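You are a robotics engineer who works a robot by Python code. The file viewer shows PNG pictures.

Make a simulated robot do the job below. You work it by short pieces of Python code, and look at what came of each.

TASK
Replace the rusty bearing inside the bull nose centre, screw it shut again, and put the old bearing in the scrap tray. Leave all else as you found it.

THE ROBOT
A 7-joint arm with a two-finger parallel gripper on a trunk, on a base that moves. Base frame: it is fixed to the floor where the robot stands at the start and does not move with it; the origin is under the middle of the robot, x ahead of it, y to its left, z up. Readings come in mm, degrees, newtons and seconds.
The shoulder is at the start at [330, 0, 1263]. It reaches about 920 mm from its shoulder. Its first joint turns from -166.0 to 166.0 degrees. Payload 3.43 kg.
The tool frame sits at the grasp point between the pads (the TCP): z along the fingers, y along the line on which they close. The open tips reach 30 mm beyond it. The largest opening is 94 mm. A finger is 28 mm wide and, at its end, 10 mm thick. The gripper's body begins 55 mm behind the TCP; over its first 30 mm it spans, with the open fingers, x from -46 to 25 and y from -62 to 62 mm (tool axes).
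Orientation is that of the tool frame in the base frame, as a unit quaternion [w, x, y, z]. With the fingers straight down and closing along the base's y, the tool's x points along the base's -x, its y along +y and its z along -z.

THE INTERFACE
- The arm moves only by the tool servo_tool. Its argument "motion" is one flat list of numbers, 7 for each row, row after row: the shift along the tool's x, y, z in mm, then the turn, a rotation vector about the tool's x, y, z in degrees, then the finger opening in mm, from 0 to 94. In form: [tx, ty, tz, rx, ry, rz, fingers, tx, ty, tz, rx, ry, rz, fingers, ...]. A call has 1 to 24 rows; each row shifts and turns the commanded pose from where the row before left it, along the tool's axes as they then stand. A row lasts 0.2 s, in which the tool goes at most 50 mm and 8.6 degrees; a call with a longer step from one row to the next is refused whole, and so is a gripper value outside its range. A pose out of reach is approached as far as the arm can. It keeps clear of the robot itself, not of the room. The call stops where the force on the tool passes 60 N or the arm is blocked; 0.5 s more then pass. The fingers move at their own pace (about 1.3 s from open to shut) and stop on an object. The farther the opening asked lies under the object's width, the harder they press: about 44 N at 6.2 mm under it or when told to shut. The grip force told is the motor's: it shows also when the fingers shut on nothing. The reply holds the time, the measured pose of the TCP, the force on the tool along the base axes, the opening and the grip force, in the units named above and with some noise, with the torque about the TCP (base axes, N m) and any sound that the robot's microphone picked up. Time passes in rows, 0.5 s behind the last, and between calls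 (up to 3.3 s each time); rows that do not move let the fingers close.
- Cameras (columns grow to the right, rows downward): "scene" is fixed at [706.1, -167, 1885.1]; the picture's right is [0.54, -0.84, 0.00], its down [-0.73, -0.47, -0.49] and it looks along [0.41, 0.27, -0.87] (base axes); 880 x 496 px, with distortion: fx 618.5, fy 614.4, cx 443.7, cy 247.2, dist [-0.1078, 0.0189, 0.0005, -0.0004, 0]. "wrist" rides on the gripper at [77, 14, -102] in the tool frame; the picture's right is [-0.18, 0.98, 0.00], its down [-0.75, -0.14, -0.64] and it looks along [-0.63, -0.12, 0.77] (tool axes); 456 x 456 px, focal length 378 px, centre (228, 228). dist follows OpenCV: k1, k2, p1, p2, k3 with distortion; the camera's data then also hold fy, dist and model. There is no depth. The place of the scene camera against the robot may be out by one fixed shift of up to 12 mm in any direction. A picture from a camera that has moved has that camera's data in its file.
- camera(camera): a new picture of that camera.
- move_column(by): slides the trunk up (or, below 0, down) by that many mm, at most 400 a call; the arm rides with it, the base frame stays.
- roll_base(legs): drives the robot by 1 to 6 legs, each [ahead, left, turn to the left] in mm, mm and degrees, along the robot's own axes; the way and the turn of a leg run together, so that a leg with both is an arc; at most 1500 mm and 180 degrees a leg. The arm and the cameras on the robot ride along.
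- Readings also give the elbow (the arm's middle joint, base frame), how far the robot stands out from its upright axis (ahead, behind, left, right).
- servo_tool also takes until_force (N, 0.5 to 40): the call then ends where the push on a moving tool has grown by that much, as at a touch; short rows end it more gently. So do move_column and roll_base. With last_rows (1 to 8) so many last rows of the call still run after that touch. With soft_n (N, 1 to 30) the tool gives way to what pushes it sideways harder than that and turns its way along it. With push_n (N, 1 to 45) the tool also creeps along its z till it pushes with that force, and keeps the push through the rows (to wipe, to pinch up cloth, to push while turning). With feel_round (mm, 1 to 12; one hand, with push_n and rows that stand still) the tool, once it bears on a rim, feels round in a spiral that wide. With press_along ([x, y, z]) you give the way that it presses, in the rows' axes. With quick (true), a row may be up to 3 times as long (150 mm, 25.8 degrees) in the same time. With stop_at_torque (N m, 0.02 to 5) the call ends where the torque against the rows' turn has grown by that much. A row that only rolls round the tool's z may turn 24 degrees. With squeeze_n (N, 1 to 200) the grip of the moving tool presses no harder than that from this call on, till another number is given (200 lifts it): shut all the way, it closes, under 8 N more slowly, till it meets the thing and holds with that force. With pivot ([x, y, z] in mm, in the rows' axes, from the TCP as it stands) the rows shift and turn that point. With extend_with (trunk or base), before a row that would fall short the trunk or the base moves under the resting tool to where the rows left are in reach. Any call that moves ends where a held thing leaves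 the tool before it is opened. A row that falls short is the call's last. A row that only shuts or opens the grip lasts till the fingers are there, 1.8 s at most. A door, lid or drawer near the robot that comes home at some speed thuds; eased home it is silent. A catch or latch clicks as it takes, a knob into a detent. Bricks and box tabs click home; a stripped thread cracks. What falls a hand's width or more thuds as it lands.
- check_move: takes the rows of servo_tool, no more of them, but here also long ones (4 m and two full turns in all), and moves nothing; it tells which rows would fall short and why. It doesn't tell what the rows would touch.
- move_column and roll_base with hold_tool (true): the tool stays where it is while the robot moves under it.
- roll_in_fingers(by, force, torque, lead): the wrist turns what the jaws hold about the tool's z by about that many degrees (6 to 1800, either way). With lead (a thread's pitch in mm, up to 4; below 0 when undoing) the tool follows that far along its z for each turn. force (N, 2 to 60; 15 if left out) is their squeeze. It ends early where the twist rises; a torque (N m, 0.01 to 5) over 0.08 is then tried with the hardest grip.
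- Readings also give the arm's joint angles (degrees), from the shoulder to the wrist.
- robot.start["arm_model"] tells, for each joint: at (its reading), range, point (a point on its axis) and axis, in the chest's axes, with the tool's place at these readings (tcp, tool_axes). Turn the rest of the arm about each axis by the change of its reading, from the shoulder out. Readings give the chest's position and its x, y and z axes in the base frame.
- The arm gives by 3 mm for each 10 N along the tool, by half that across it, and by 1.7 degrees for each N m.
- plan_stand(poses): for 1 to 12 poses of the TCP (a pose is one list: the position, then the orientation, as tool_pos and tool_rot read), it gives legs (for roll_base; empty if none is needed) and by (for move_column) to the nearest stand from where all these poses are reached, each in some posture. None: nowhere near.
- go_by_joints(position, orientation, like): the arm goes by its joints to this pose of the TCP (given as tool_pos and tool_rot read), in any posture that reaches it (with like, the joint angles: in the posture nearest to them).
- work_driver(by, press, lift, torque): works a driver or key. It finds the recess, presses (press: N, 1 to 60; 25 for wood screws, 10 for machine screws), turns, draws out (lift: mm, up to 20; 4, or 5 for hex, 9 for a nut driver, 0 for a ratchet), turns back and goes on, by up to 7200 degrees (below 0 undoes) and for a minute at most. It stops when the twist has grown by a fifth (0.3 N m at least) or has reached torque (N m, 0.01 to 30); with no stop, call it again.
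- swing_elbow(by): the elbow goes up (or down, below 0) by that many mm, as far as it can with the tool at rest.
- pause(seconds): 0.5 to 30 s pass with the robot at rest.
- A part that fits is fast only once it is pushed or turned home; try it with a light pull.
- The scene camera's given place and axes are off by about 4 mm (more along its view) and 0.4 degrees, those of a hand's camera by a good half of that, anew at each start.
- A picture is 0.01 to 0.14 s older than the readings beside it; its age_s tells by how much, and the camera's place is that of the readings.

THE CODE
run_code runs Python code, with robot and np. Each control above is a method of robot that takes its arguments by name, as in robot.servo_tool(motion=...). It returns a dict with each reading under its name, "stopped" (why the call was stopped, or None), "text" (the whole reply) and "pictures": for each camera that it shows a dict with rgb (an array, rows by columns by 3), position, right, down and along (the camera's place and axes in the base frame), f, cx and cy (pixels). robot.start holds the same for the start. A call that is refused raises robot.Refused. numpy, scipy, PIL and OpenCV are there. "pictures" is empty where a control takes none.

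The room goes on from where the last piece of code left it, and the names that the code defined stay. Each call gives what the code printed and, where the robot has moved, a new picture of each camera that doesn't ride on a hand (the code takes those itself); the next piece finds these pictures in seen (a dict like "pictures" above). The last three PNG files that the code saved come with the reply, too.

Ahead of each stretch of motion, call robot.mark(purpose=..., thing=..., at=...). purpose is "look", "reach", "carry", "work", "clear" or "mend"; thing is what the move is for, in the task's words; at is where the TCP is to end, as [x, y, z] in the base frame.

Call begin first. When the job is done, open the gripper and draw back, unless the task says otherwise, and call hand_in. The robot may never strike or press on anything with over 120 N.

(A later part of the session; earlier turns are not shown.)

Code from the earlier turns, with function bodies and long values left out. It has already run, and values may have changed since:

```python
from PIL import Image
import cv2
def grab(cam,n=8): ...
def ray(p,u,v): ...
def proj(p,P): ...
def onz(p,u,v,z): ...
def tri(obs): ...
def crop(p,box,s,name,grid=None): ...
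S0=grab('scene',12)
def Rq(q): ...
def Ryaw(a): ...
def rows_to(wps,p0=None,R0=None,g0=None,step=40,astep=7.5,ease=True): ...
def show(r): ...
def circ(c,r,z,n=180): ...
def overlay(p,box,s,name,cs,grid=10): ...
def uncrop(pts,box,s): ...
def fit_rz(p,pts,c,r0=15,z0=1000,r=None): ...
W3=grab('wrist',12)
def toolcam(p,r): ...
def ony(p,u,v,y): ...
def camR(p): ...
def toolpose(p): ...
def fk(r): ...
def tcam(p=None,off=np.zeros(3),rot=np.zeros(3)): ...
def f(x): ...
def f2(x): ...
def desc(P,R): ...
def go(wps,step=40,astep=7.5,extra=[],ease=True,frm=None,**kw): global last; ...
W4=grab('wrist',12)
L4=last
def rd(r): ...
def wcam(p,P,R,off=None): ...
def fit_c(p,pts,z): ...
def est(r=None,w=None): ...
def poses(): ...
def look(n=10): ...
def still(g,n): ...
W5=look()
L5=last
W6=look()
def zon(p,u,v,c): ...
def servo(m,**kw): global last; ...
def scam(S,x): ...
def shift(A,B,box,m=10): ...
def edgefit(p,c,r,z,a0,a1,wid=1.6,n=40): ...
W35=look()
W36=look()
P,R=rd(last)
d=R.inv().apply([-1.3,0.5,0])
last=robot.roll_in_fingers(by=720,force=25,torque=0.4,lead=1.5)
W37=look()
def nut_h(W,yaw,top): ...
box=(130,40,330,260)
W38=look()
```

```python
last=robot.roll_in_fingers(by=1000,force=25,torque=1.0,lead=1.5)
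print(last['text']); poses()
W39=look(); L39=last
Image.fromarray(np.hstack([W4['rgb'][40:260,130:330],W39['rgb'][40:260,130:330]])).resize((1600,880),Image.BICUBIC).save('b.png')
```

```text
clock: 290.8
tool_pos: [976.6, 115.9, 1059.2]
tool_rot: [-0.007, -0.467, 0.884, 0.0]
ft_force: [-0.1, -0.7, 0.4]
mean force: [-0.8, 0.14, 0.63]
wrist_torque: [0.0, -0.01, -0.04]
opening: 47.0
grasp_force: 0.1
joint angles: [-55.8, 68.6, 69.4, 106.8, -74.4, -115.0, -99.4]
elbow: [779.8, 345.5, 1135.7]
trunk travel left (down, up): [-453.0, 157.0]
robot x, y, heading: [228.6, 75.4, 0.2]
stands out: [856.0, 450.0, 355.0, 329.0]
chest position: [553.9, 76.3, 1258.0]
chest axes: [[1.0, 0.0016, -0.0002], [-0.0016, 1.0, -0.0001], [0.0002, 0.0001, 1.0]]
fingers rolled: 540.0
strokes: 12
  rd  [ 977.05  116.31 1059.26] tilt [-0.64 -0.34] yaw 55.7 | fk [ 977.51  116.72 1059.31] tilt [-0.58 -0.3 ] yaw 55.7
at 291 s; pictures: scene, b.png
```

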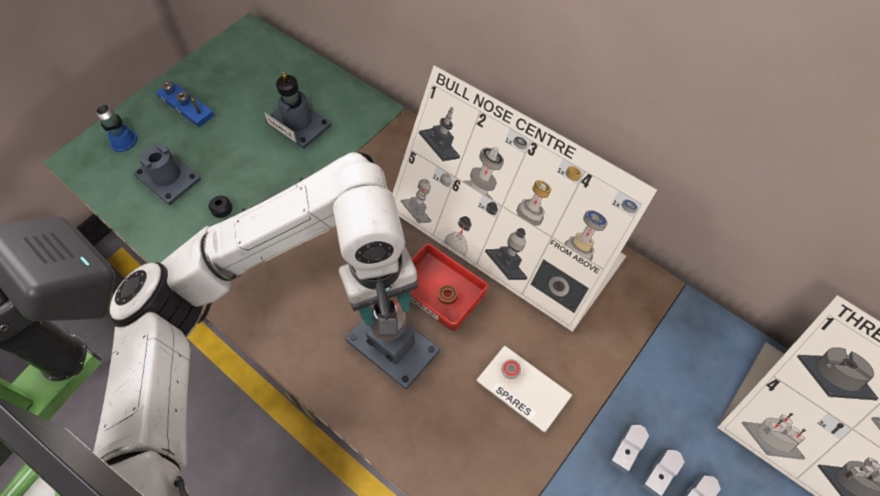

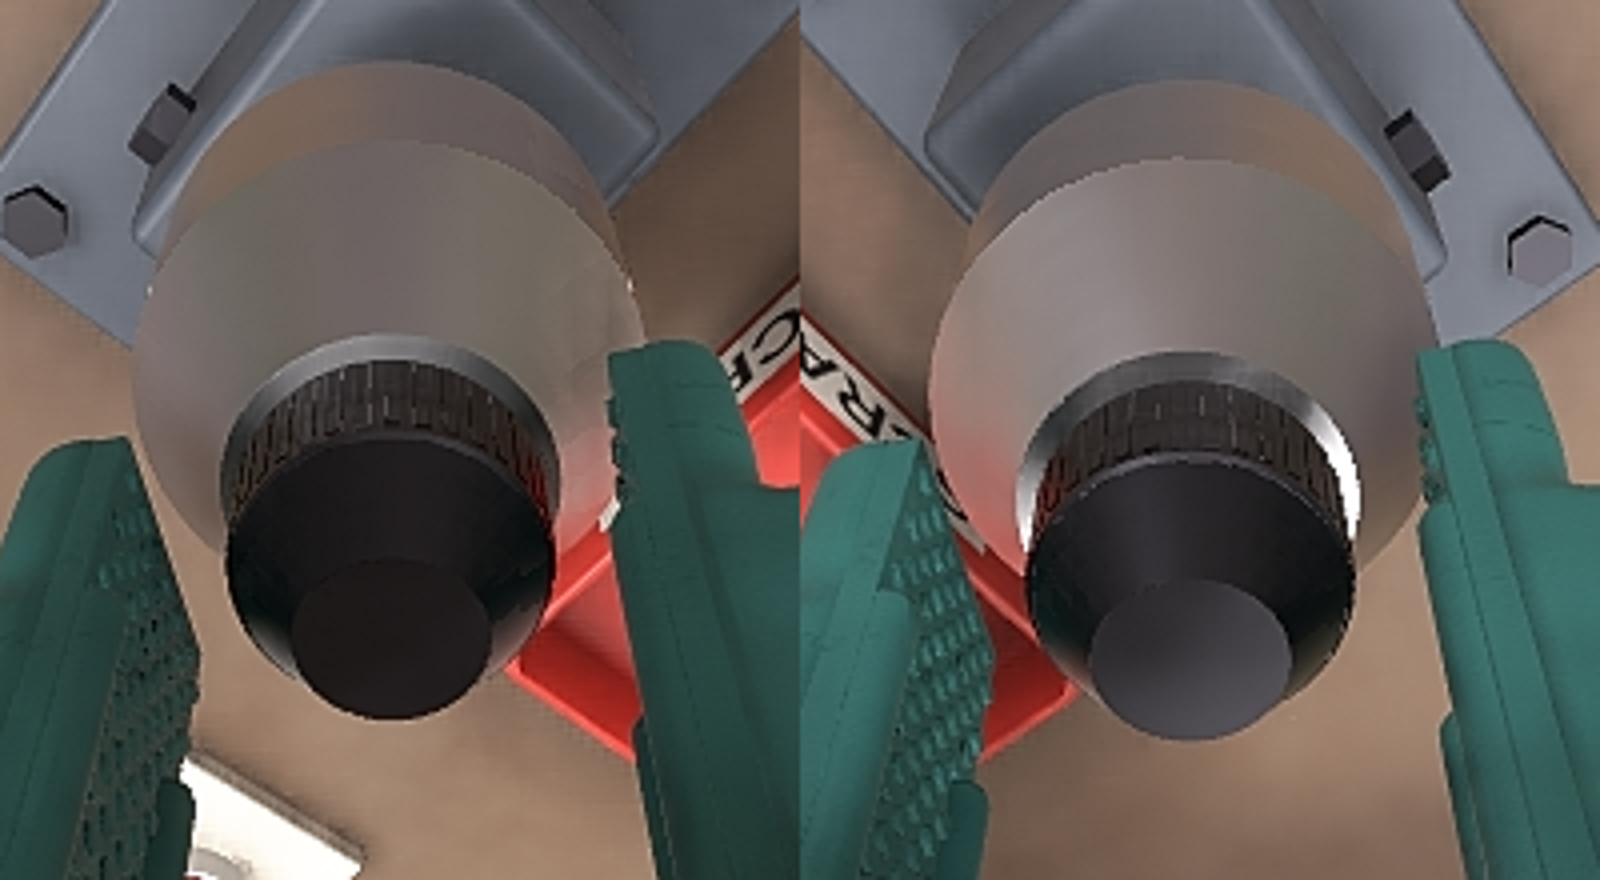

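```python
print(last['stopped'], nut_h(W39,56,uncrop([(391,660)],box,4)[0]))
go([([976.9,116.2,1061.2],Ryaw(55.7),0)],extra=still(0,3),squeeze_n=200)
servo([0,0,0.017,0,0,4,0]*24,stop_at_torque=0.8)
W40=look(); L40=last; crop(W40,box,4,'a.png',10)
```

```text
None (array([977.1 , 116.26]), array([ 976.91,  116.45, 1053.6 ]))
pos [975.9, 116.1, 1061.3] zaxis [0.1  0.05] yaw 55.7 F [0.4, 0.1, 1.5] T [-0.01, -0.05, -0.02] open 30.0 43.8 J [-56.2, 70.3, 70.5, 107.4, -75.5, -113.6, -100.2] stop None
    {'mean force': [0.47, -0.42, 0.32], "joints allow a turn about the tool's z of": [260.0, -70.0]}
  rd  [ 976.15  115.85 1061.38] tilt [0.1  0.05] yaw 55.6 | fk [ 976.4   115.6  1061.45] tilt [0.1  0.05] yaw 55.6
pos [977.0, 115.5, 1060.3] zaxis [-0.18  0.19] yaw -40.2 F [-0.5, 0.5, -0.5] T [0.02, 0.06, 0.07] open 29.8 44.0 J [-58.8, 82.3, 81.9, 106.9, -84.9, -100.1, -6.9] stop None
    {"joints allow a turn about the tool's z of": [10.0, -160.0]}
  rd  [ 976.75  115.85 1060.47] tilt [-0.14  0.15] yaw -40.2 | fk [ 976.49  116.2  1060.64] tilt [-0.1   0.11] yaw -40.1
at 298 s; pictures: scene, a.png
```

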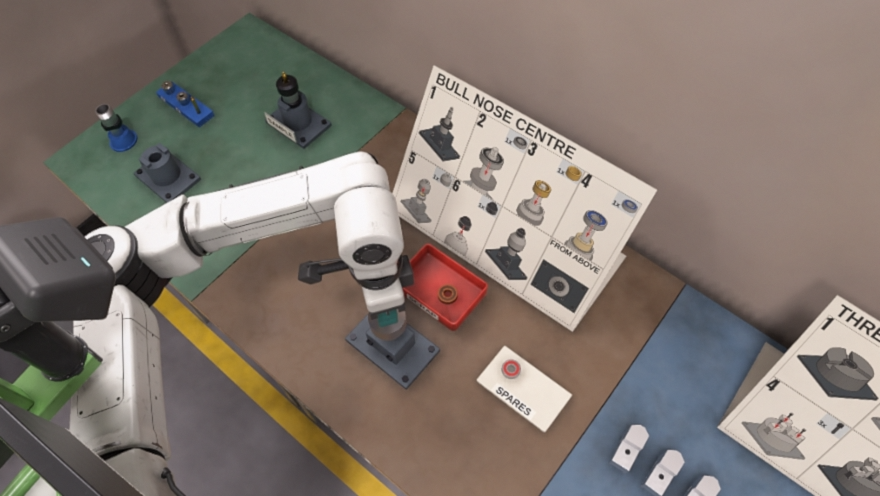

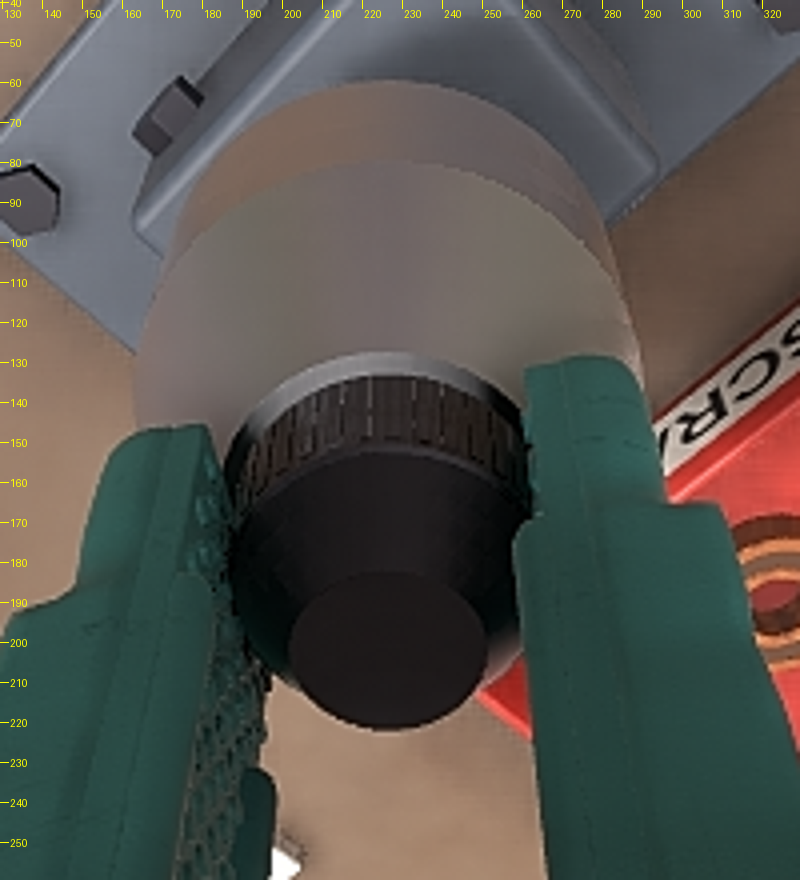

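```python
servo([0,0,0,0,0,0,40]+[0,0,-0.1,0,0,-10,40]+[0,0,-0.15,0,0,-20,40]*4+[0,0,-0.1,0,0,-10,40]+[0,0,0,0,0,0,40]+still(0,2))
servo([0,0,0.012,0,0,3,0]*24,stop_at_torque=0.8)
print(last['text'])
W41=look(); L41=last; crop(W41,box,4,'a.png',10)
```

```text
pos [975.7, 116.1, 1061.4] zaxis [0.14 0.21] yaw 59.7 F [0.7, 0.1, 0.0] T [-0.01, -0.05, -0.02] open 30.1 43.9 J [-58.8, 82.4, 81.9, 107.1, -84.8, -100.0, -107.0] stop None
    {'mean force': [0.19, 0.09, 0.03], "joints allow a turn about the tool's z of": [10.0, -60.0]}
  rd  [ 976.31  115.77 1062.08] tilt [0.13 0.21] yaw 59.8 | fk [ 976.91  115.44 1062.76] tilt [0.13 0.2 ] yaw 59.8
pos [975.2, 116.6, 1061.4] zaxis [-0.22  0.14] yaw -12.5 F [-0.8, 1.3, -0.3] T [0.02, 0.0, -0.02] open 29.4 44.1 J [-58.8, 81.8, 81.4, 107.0, -84.6, -100.7, -34.5] stop None
    {"joints allow a turn about the tool's z of": [40.0, -140.0]}
  rd  [ 975.78  116.27 1062.3 ] tilt [-0.16  0.11] yaw -12.5 | fk [ 976.37  115.93 1063.2 ] tilt [-0.11  0.07] yaw -12.5
clock: 307.6
tool_pos: [975.2, 116.6, 1061.4]
tool_rot: [-0.002, 0.109, 0.994, 0.001]
ft_force: [-0.8, 1.3, -0.3]
wrist_torque: [0.02, 0.0, -0.02]
opening: 29.4
grasp_force: 44.1
joint angles: [-58.8, 81.8, 81.4, 107.0, -84.6, -100.7, -34.5]
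elbow: [774.4, 371.2, 1211.8]
joints allow a turn about the tool's z of: [40.0, -140.0]
trunk travel left (down, up): [-453.0, 157.0]
robot x, y, heading: [228.6, 75.4, 0.2]
stands out: [851.0, 450.0, 374.0, 329.0]
chest position: [554.0, 75.4, 1258.4]
chest axes: [[1.0, 0.0015, -0.0002], [-0.0015, 1.0, -0.0001], [0.0002, 0.0001, 1.0]]
at 308 s; pictures: scene, a.png
```

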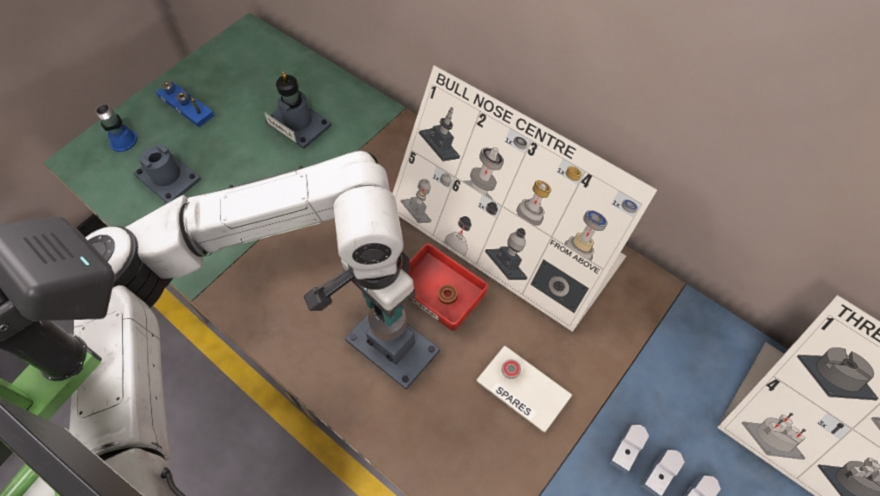

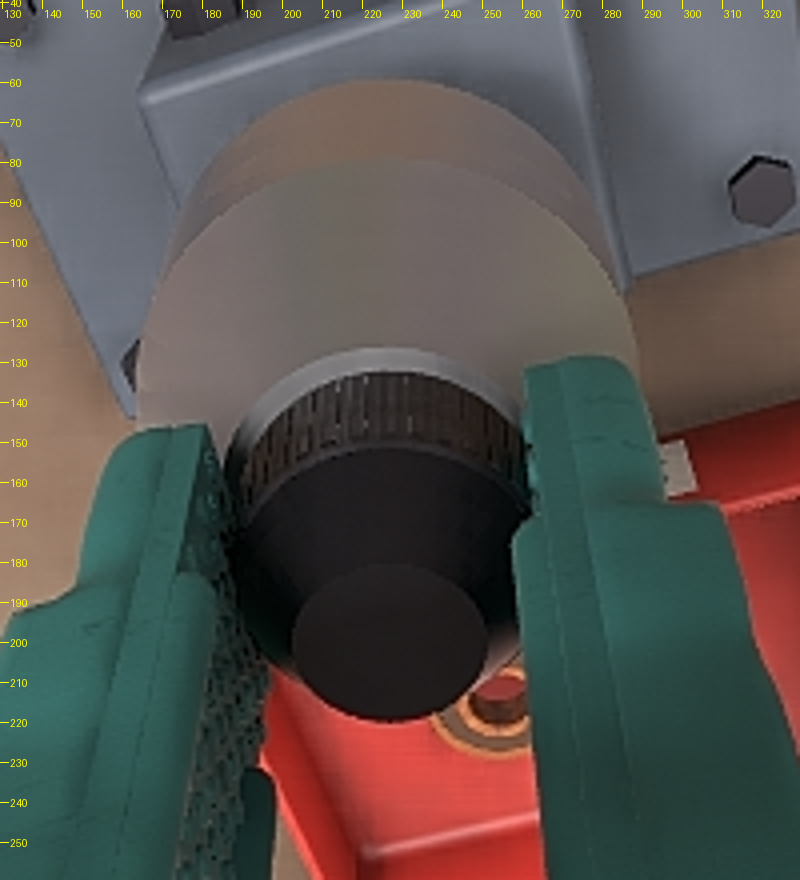

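```python
servo([0,0,0.012,0,0,3,0]*10,stop_at_torque=0.15)
W42=look(); L42=last
Image.fromarray(np.vstack([W41['rgb'][120:175,180:275],W42['rgb'][120:175,180:275]])).resize((950,1100),Image.BICUBIC).point(lambda v:min(255,int(v*2.2))).save('a.png')
```

```text
pos [975.8, 116.5, 1061.3] zaxis [-0.11  0.02] yaw -15.7 F [-0.9, 1.6, 0.9] T [0.07, 0.0, -0.3] open 29.3 44.2 J [-58.7, 81.6, 81.3, 106.9, -84.4, -100.9, -31.2] stop stopped in row 3: the torque grew by the amount asked; the commanded pose is now the measured one
    {"joints allow a turn about the tool's z of": [40.0, -140.0], 'stopped in row 3': 'the torque grew by the amount asked; the commanded pose is now the measured one'}
  rd  [ 976.31  116.15 1062.04] tilt [-0.13  0.07] yaw -15.8 | fk [ 976.82  115.8  1062.78] tilt [-0.14  0.13] yaw -15.8
at 308 s; pictures: scene, a.png
```

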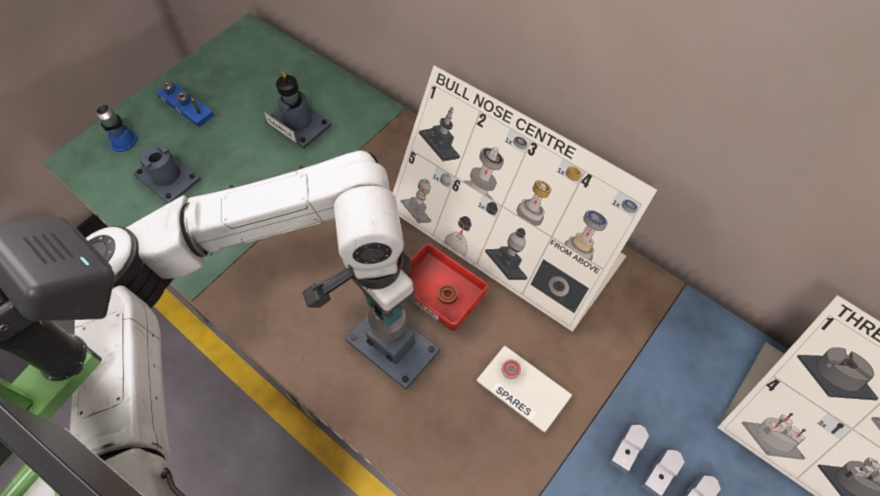

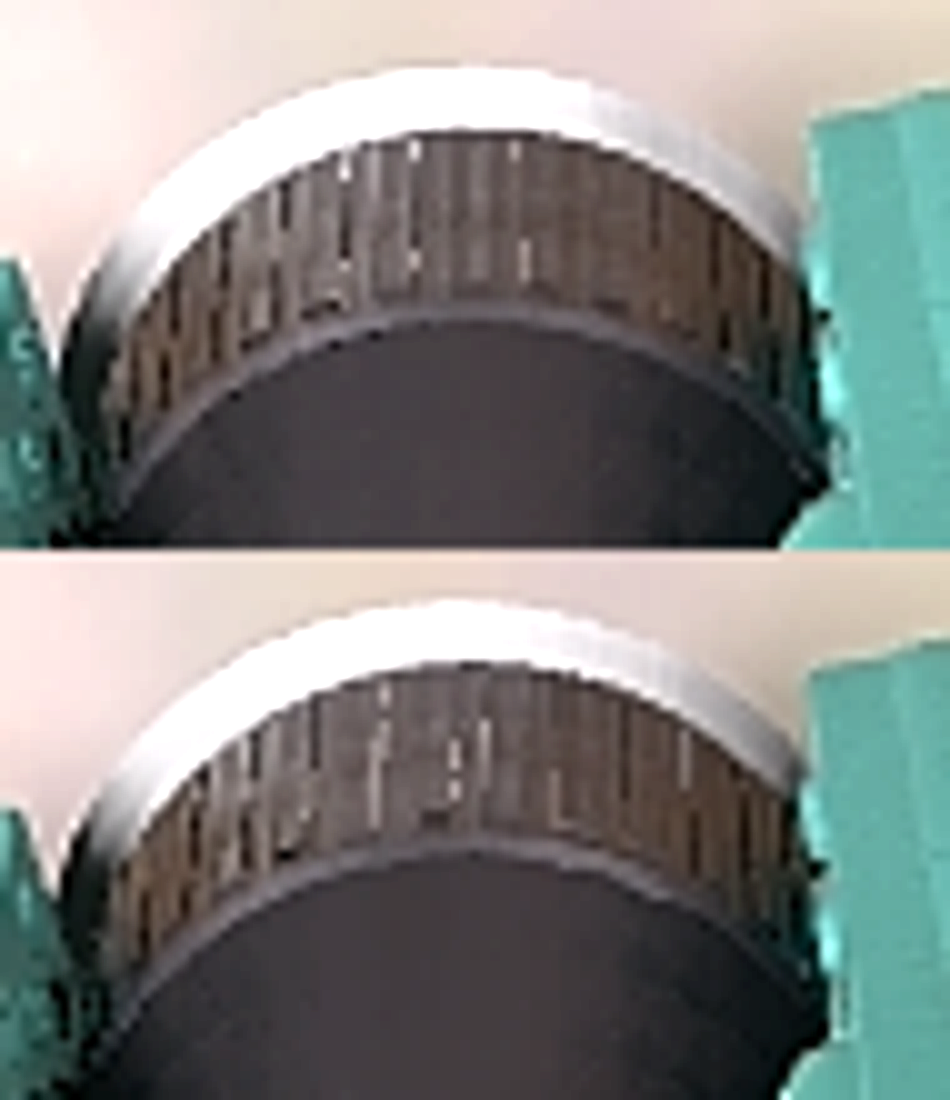

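```python
from scipy.ndimage import map_coordinates
def unwrap(W,L):
    P,R=rd(L); yaw=np.degrees(np.arctan2(-R.apply([1,0,0])[1],-R.apply([1,0,0])[0]))
    c,e=edgefit(W,edgefit(W,np.array([976.8,116.3]),17.3,1028,yaw+110,yaw+230,wid=1.2)[0],15.0,1028,yaw+125,yaw+215,wid=0.9)
    A=np.radians(yaw+170+np.arange(-50,50,0.1)); Z=np.linspace(1029,1041,100)
    g=cv2.cvtColor(W['rgb'],cv2.COLOR_RGB2GRAY).astype(float); out=[]
    for z in Z:
        uv=proj(W,np.stack([c[0]+15*np.cos(A),c[1]+15*np.sin(A),np.full(len(A),z)],1)); out.append(map_coordinates(g,[uv[:,1],uv[:,0]],order=3))
    out=np.array(out); s=out.mean(0); s=(s-s.mean())*np.hanning(len(s))
    F={n:np.sum(s*np.exp(-1j*n*A)) for n in range(20,100)}
    top=sorted(F,key=lambda n:-abs(F[n]))[:3]
    print(round(yaw,1),c,[(n,round(abs(F[n]))) for n in top],{n:(round(abs(F[n])),round(float(np.degrees(-np.angle(F[n]))/n),2)) for n in (36,72)})
    return out
U=[unwrap(W,L) for W,L in [(W4,L4),(W5,L5),(W39,L39),(W40,L40),(W41,L41),(W42,L42)]]
Image.fromarray(np.clip((np.vstack(U)-15)*5,0,255).astype(np.uint8)).save('a.png')
```

```text
-45.1 [977.11 114.48] [(66, 668), (65, 650), (67, 632)] {36: (230, 1.96), 72: (413, 2.06)}
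-45.1 [976.61 115.39] [(65, 818), (64, 809), (66, 756)] {36: (309, 2.58), 72: (212, -1.31)}
55.7 [977.33 116.88] [(65, 576), (66, 538), (64, 538)] {36: (199, 0.45), 72: (367, 0.15)}
-40.2 [977.26 115.31] [(65, 883), (66, 875), (67, 813)] {36: (260, -4.49), 72: (529, 2.1)}
-12.5 [976.99 115.9 ] [(67, 1182), (66, 1175), (68, 1142)] {36: (109, 2.53), 72: (580, 1.96)}
-15.8 [976.77 115.93] [(76, 616), (77, 609), (68, 583)] {36: (288, -4.02), 72: (352, -2.31)}
at 308 s; pictures: a.png
```

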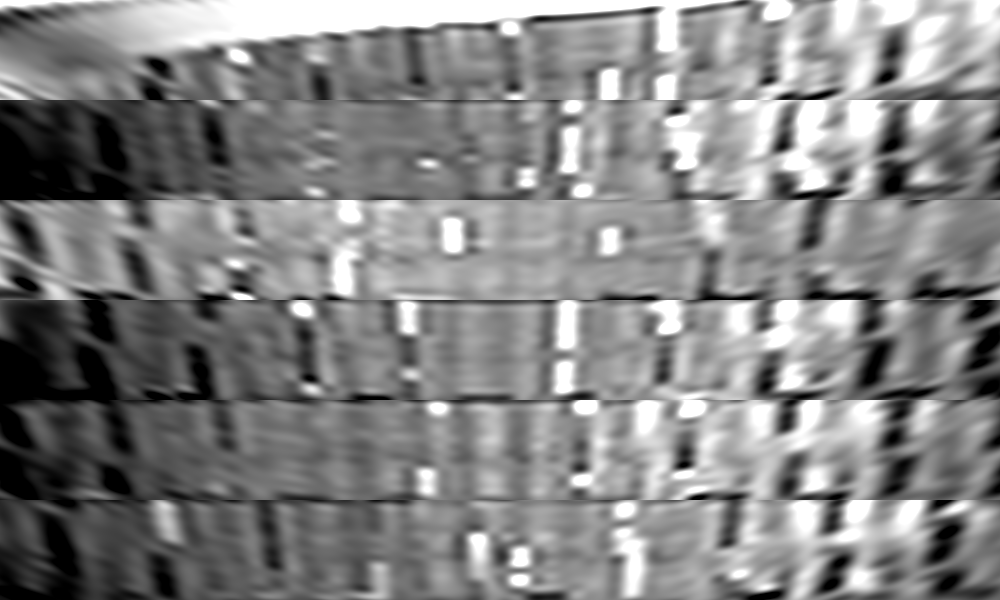

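```python
servo([0,0,0,0,0,1.5,0]*6+[0,0,0,0,0,0.7,0]*3)
W43=look(); L43=last
U=[unwrap(W,L) for W,L in [(W41,L41),(W42,L42),(W43,L43)]]
Image.fromarray(np.clip((np.vstack(U)-15)*5,0,255).astype(np.uint8)).save('a.png')
crop(W43,box,4,'b.png',10)
```

```text
pos [976.0, 116.4, 1061.4] zaxis [-0.22  0.05] yaw -25.5 F [0.2, 1.3, -0.3] T [-0.01, 0.01, 0.46] open 29.5 44.4 J [-58.7, 81.6, 81.3, 106.8, -84.4, -100.8, -21.4] stop None
    {"joints allow a turn about the tool's z of": [30.0, -150.0]}
  rd  [ 976.71  116.25 1062.05] tilt [-0.16  0.05] yaw -25.5 | fk [ 977.42  116.1  1062.69] tilt [-0.1   0.05] yaw -25.5
-12.5 [976.99 115.9 ] [(67, 1182), (66, 1175), (68, 1142)] {36: (109, 2.53), 72: (580, 1.96)}
-15.8 [976.77 115.93] [(76, 616), (77, 609), (68, 583)] {36: (288, -4.02), 72: (352, -2.31)}
-25.5 [976.97 116.05] [(70, 652), (69, 652), (68, 601)] {36: (313, -4.7), 72: (438, -2.4)}
at 310 s; pictures: scene, a.png, b.png
```

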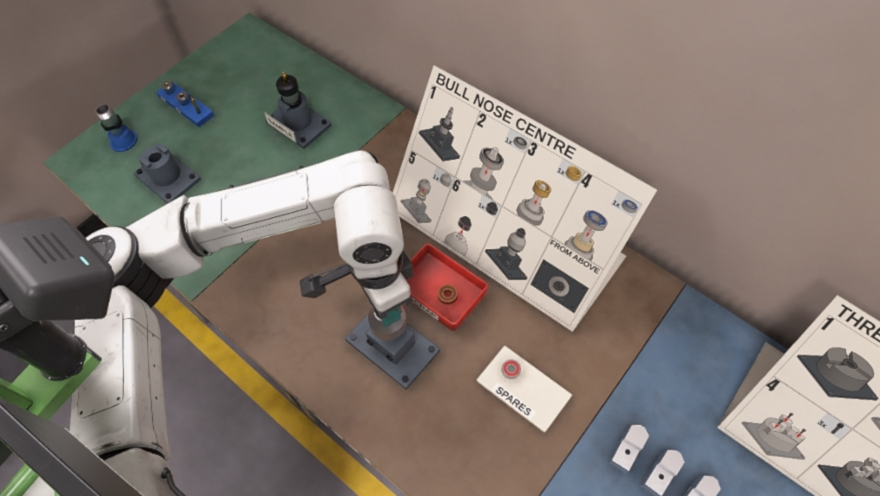

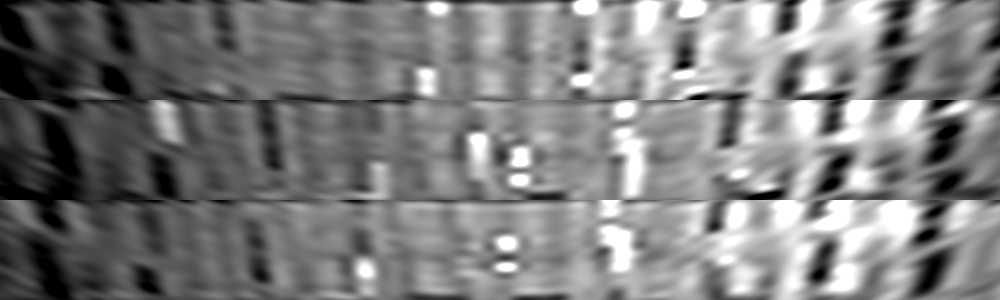

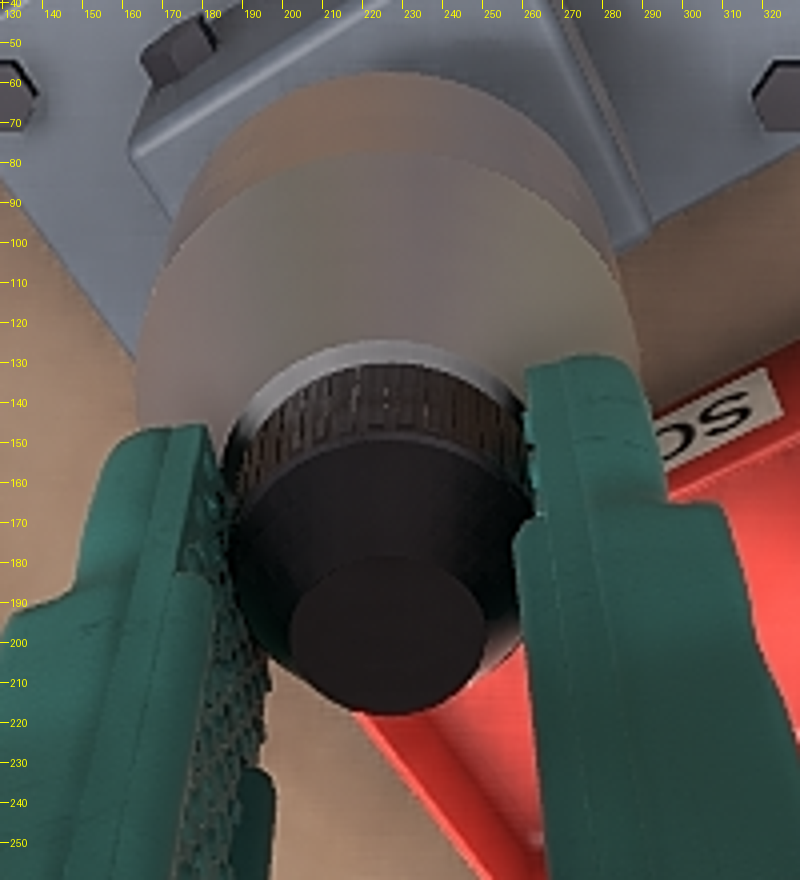

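```python
print('first',nut_h(W5,-45,uncrop([(387.5,648)],box,4)[0]),'now',nut_h(W43,-25,uncrop([(388.5,636)],box,4)[0]))
robot.mark(purpose='clear',thing='bull nose centre',at=[900,110,1140])
servo([0,0,0,0,0,0,50])
go([([978,115,1097],Ryaw(0),80)],step=15)
W44=look(); L44=last
Image.fromarray(np.hstack([W3['rgb'][0:260,120:340],W44['rgb'][0:260,120:340]])).resize((1760,1040),Image.BICUBIC).save('a.png')
for nm,b in [('block',(170,12,285,40)),('nose',(170,60,290,100)),('nut top',(200,125,260,175)),('bolt',(148,86,174,112))]: print(nm,shift(W3,W44,b))
```

```text
first (array([976.26, 115.44]), array([ 976.21,  115.41, 1052.98])) now (array([976.76, 115.61]), array([ 977.01,  115.96, 1052.21]))
pos [975.5, 115.8, 1061.7] zaxis [-0.11  0.03] yaw -26.2 F [-0.6, -0.6, 1.1] T [0.02, 0.02, 0.01] open 49.8 0.0 J [-58.7, 81.7, 81.3, 107.0, -84.5, -100.9, -20.9] stop None
    {'mean force': [0.11, 0.36, -0.22], "joints allow a turn about the tool's z of": [30.0, -150.0]}
  rd  [ 975.91  115.7  1062.47] tilt [-0.13  0.09] yaw -26.2 | fk [ 976.33  115.59 1063.24] tilt [-0.14  0.15] yaw -26.2
pos [978.3, 115.1, 1097.9] zaxis [-0.23 -0.  ] yaw 0.1 F [0.4, 0.0, -0.5] T [0.02, -0.02, 0.0] open 80.0 0.1 J [-57.4, 83.1, 77.0, 106.0, -86.9, -104.5, -47.5] stop None
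    {"joints allow a turn about the tool's z of": [0.0, -120.0]}
  rd  [ 978.61  114.67 1097.52] tilt [-0.19  0.02] yaw 0.1 | fk [ 978.92  114.25 1097.14] tilt [-0.16  0.05] yaw 0.1
block (np.float64(0.43), np.float64(-2.28), 0.97)
nose (np.float64(-0.69), np.float64(-1.06), 0.93)
nut top (np.float64(-0.85), np.float64(-1.84), 0.92)
bolt (np.float64(0.18), np.float64(-2.89), 0.94)
at 313 s; pictures: scene, a.png
```

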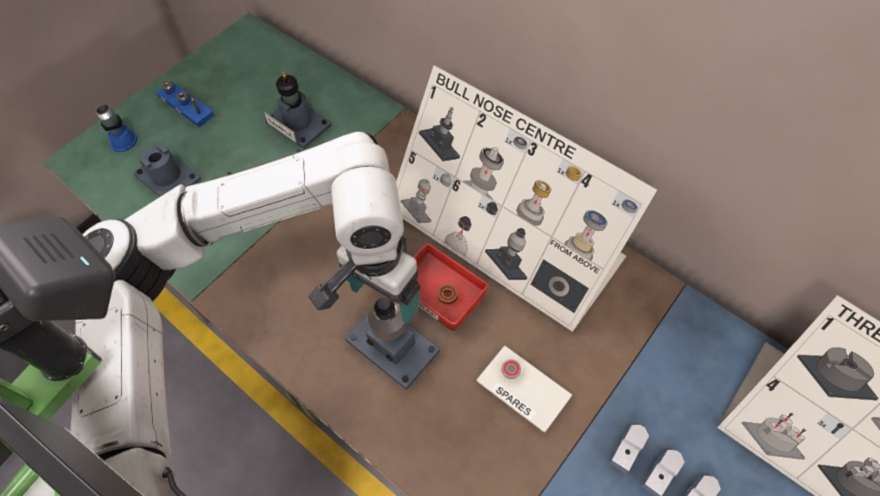

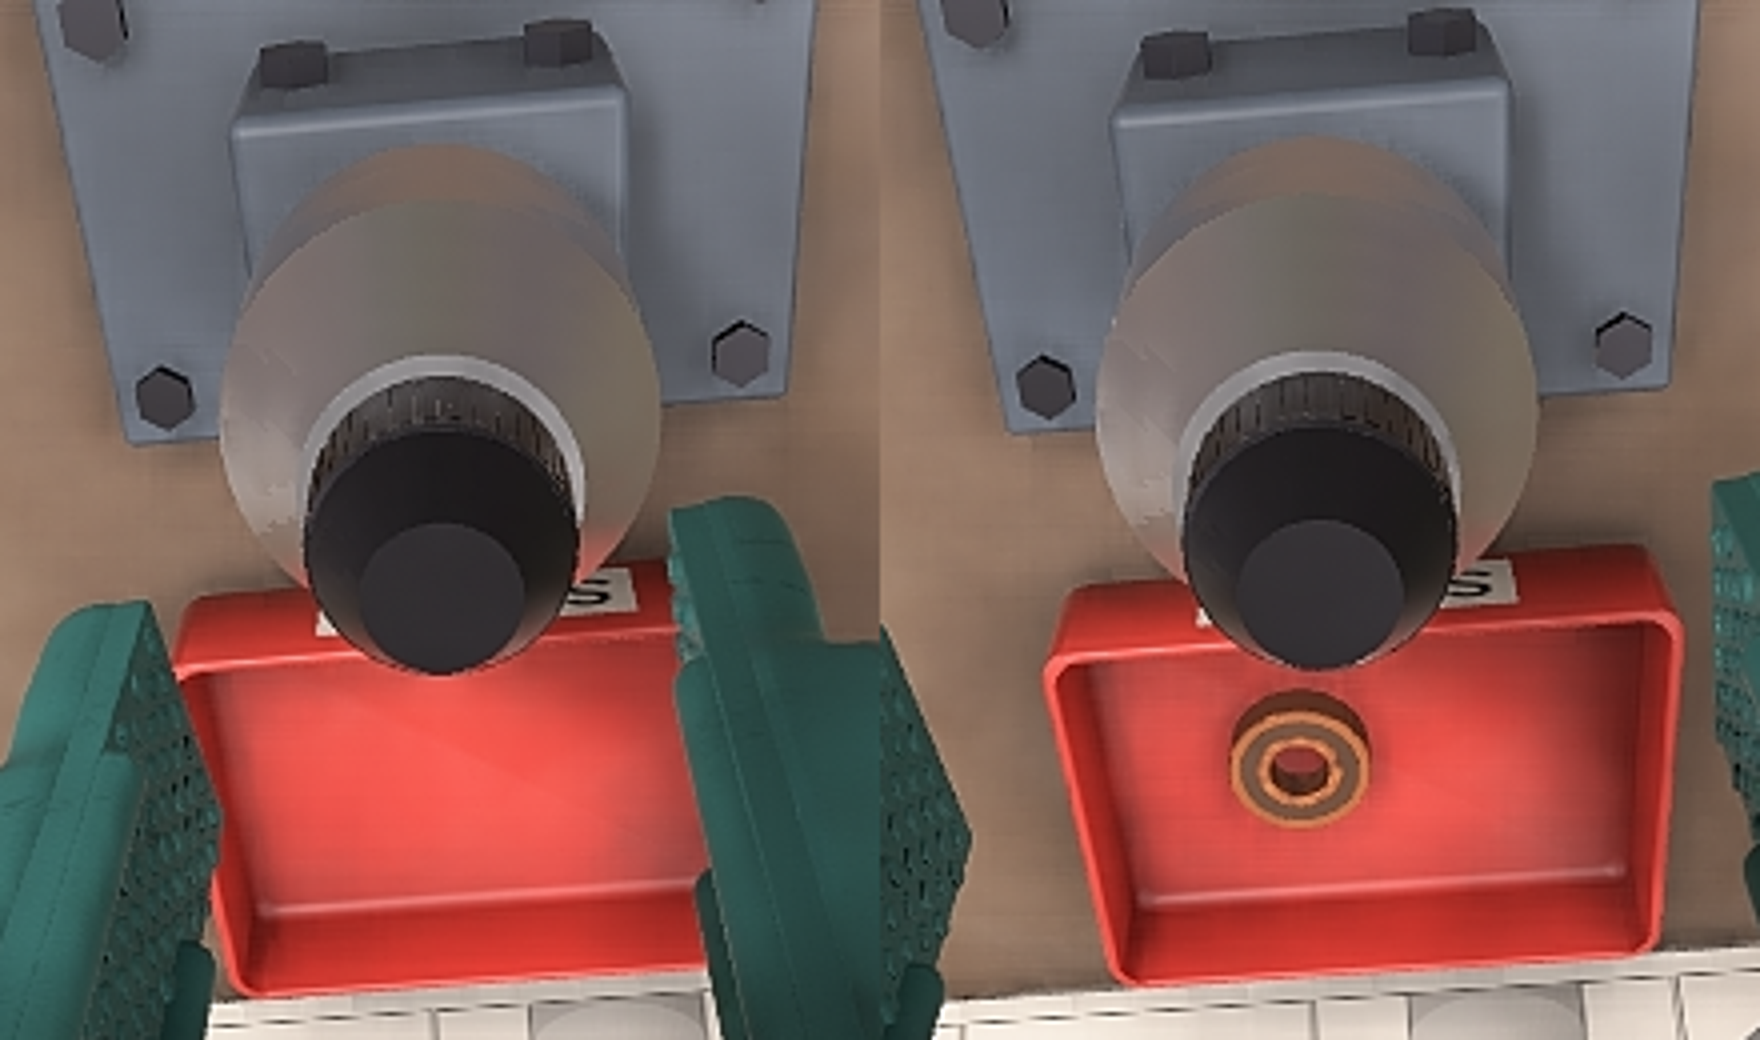

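```python
robot.mark(purpose='clear',thing='bull nose centre',at=[860,-20,1180])
go([([955,85,1135],Ryaw(0),94),([860,-20,1180],Ryaw(0),94)],step=30)
S9=grab('scene',10)
Image.fromarray(np.vstack([S0['rgb'],S9['rgb']])).save('a.png')
crop(look(),(0,0,456,456),2,'b.png')
```

```text
pos [858.6, -19.6, 1180.0] zaxis [0.23 0.23] yaw -0.1 F [0.3, 0.5, 0.3] T [0.03, 0.0, 0.03] open 94.0 0.1 J [-42.0, 93.0, 69.9, 123.3, -103.7, -105.1, -83.3] stop None
    {"joints allow a turn about the tool's z of": [250.0, 0.0]}
  rd  [ 859.16  -19.36 1179.57] tilt [0.21 0.19] yaw -0.2 | fk [ 859.72  -19.11 1179.13] tilt [0.19 0.16] yaw -0.2
at 315 s; pictures: scene, a.png, b.png
```

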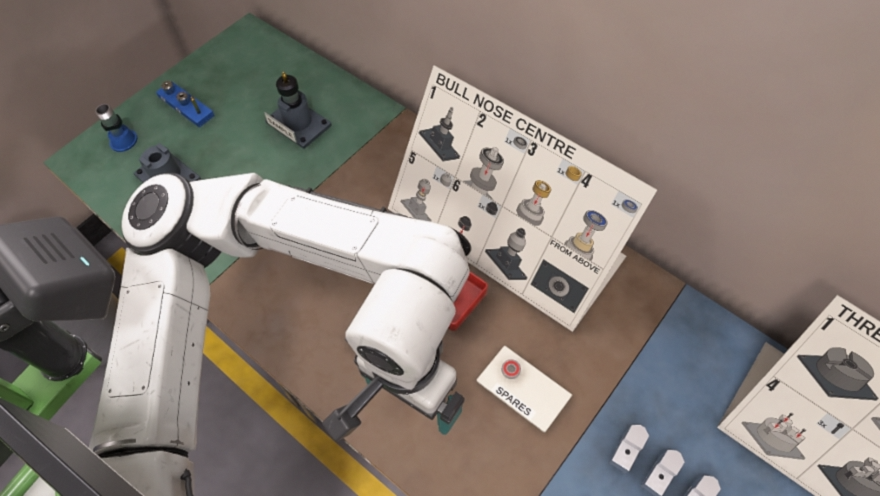

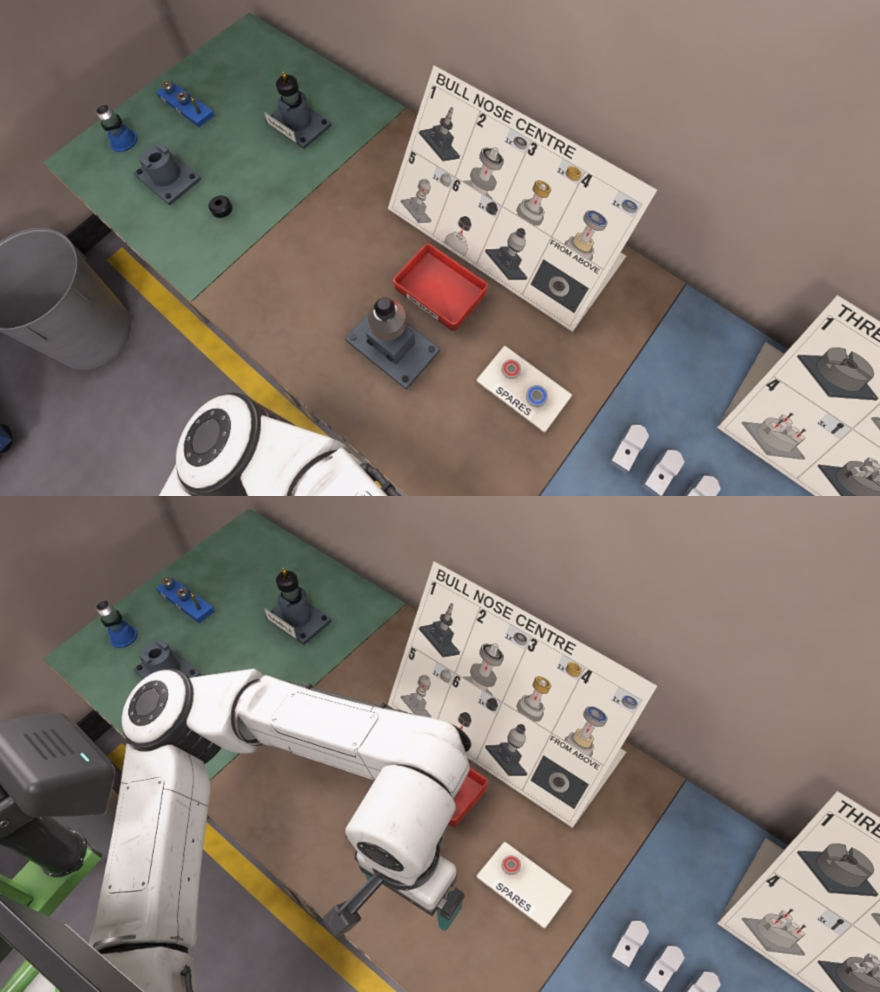

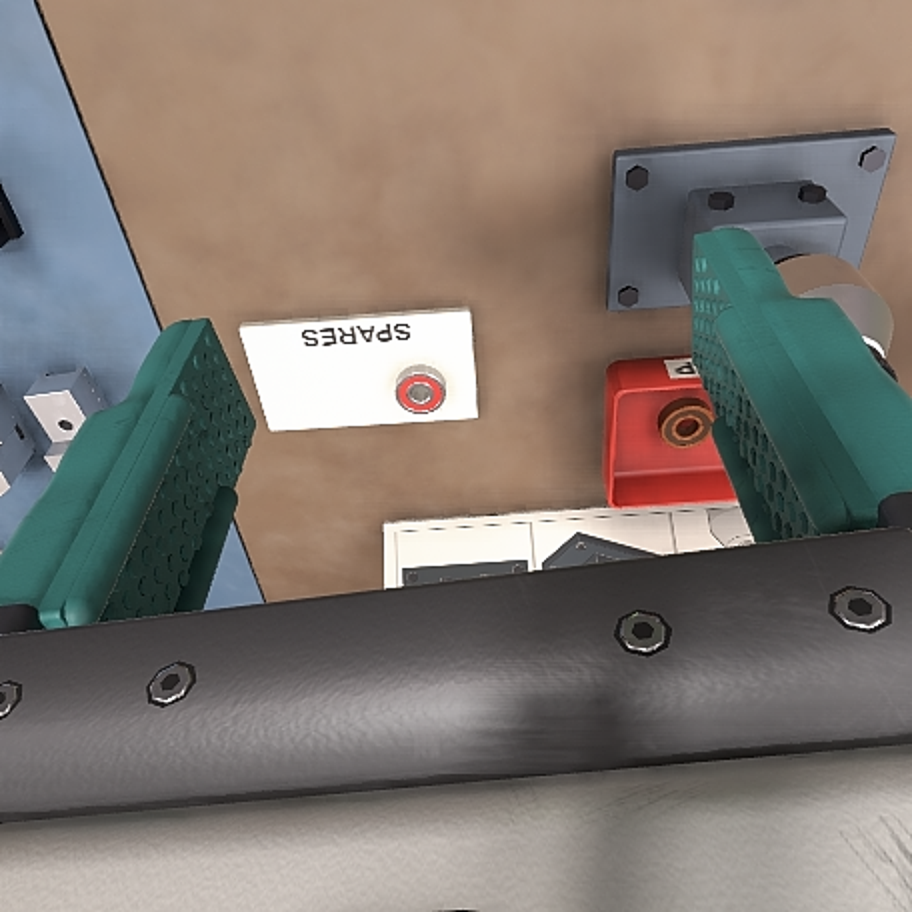

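Request:
hand_in()

```text
Handed in.
```

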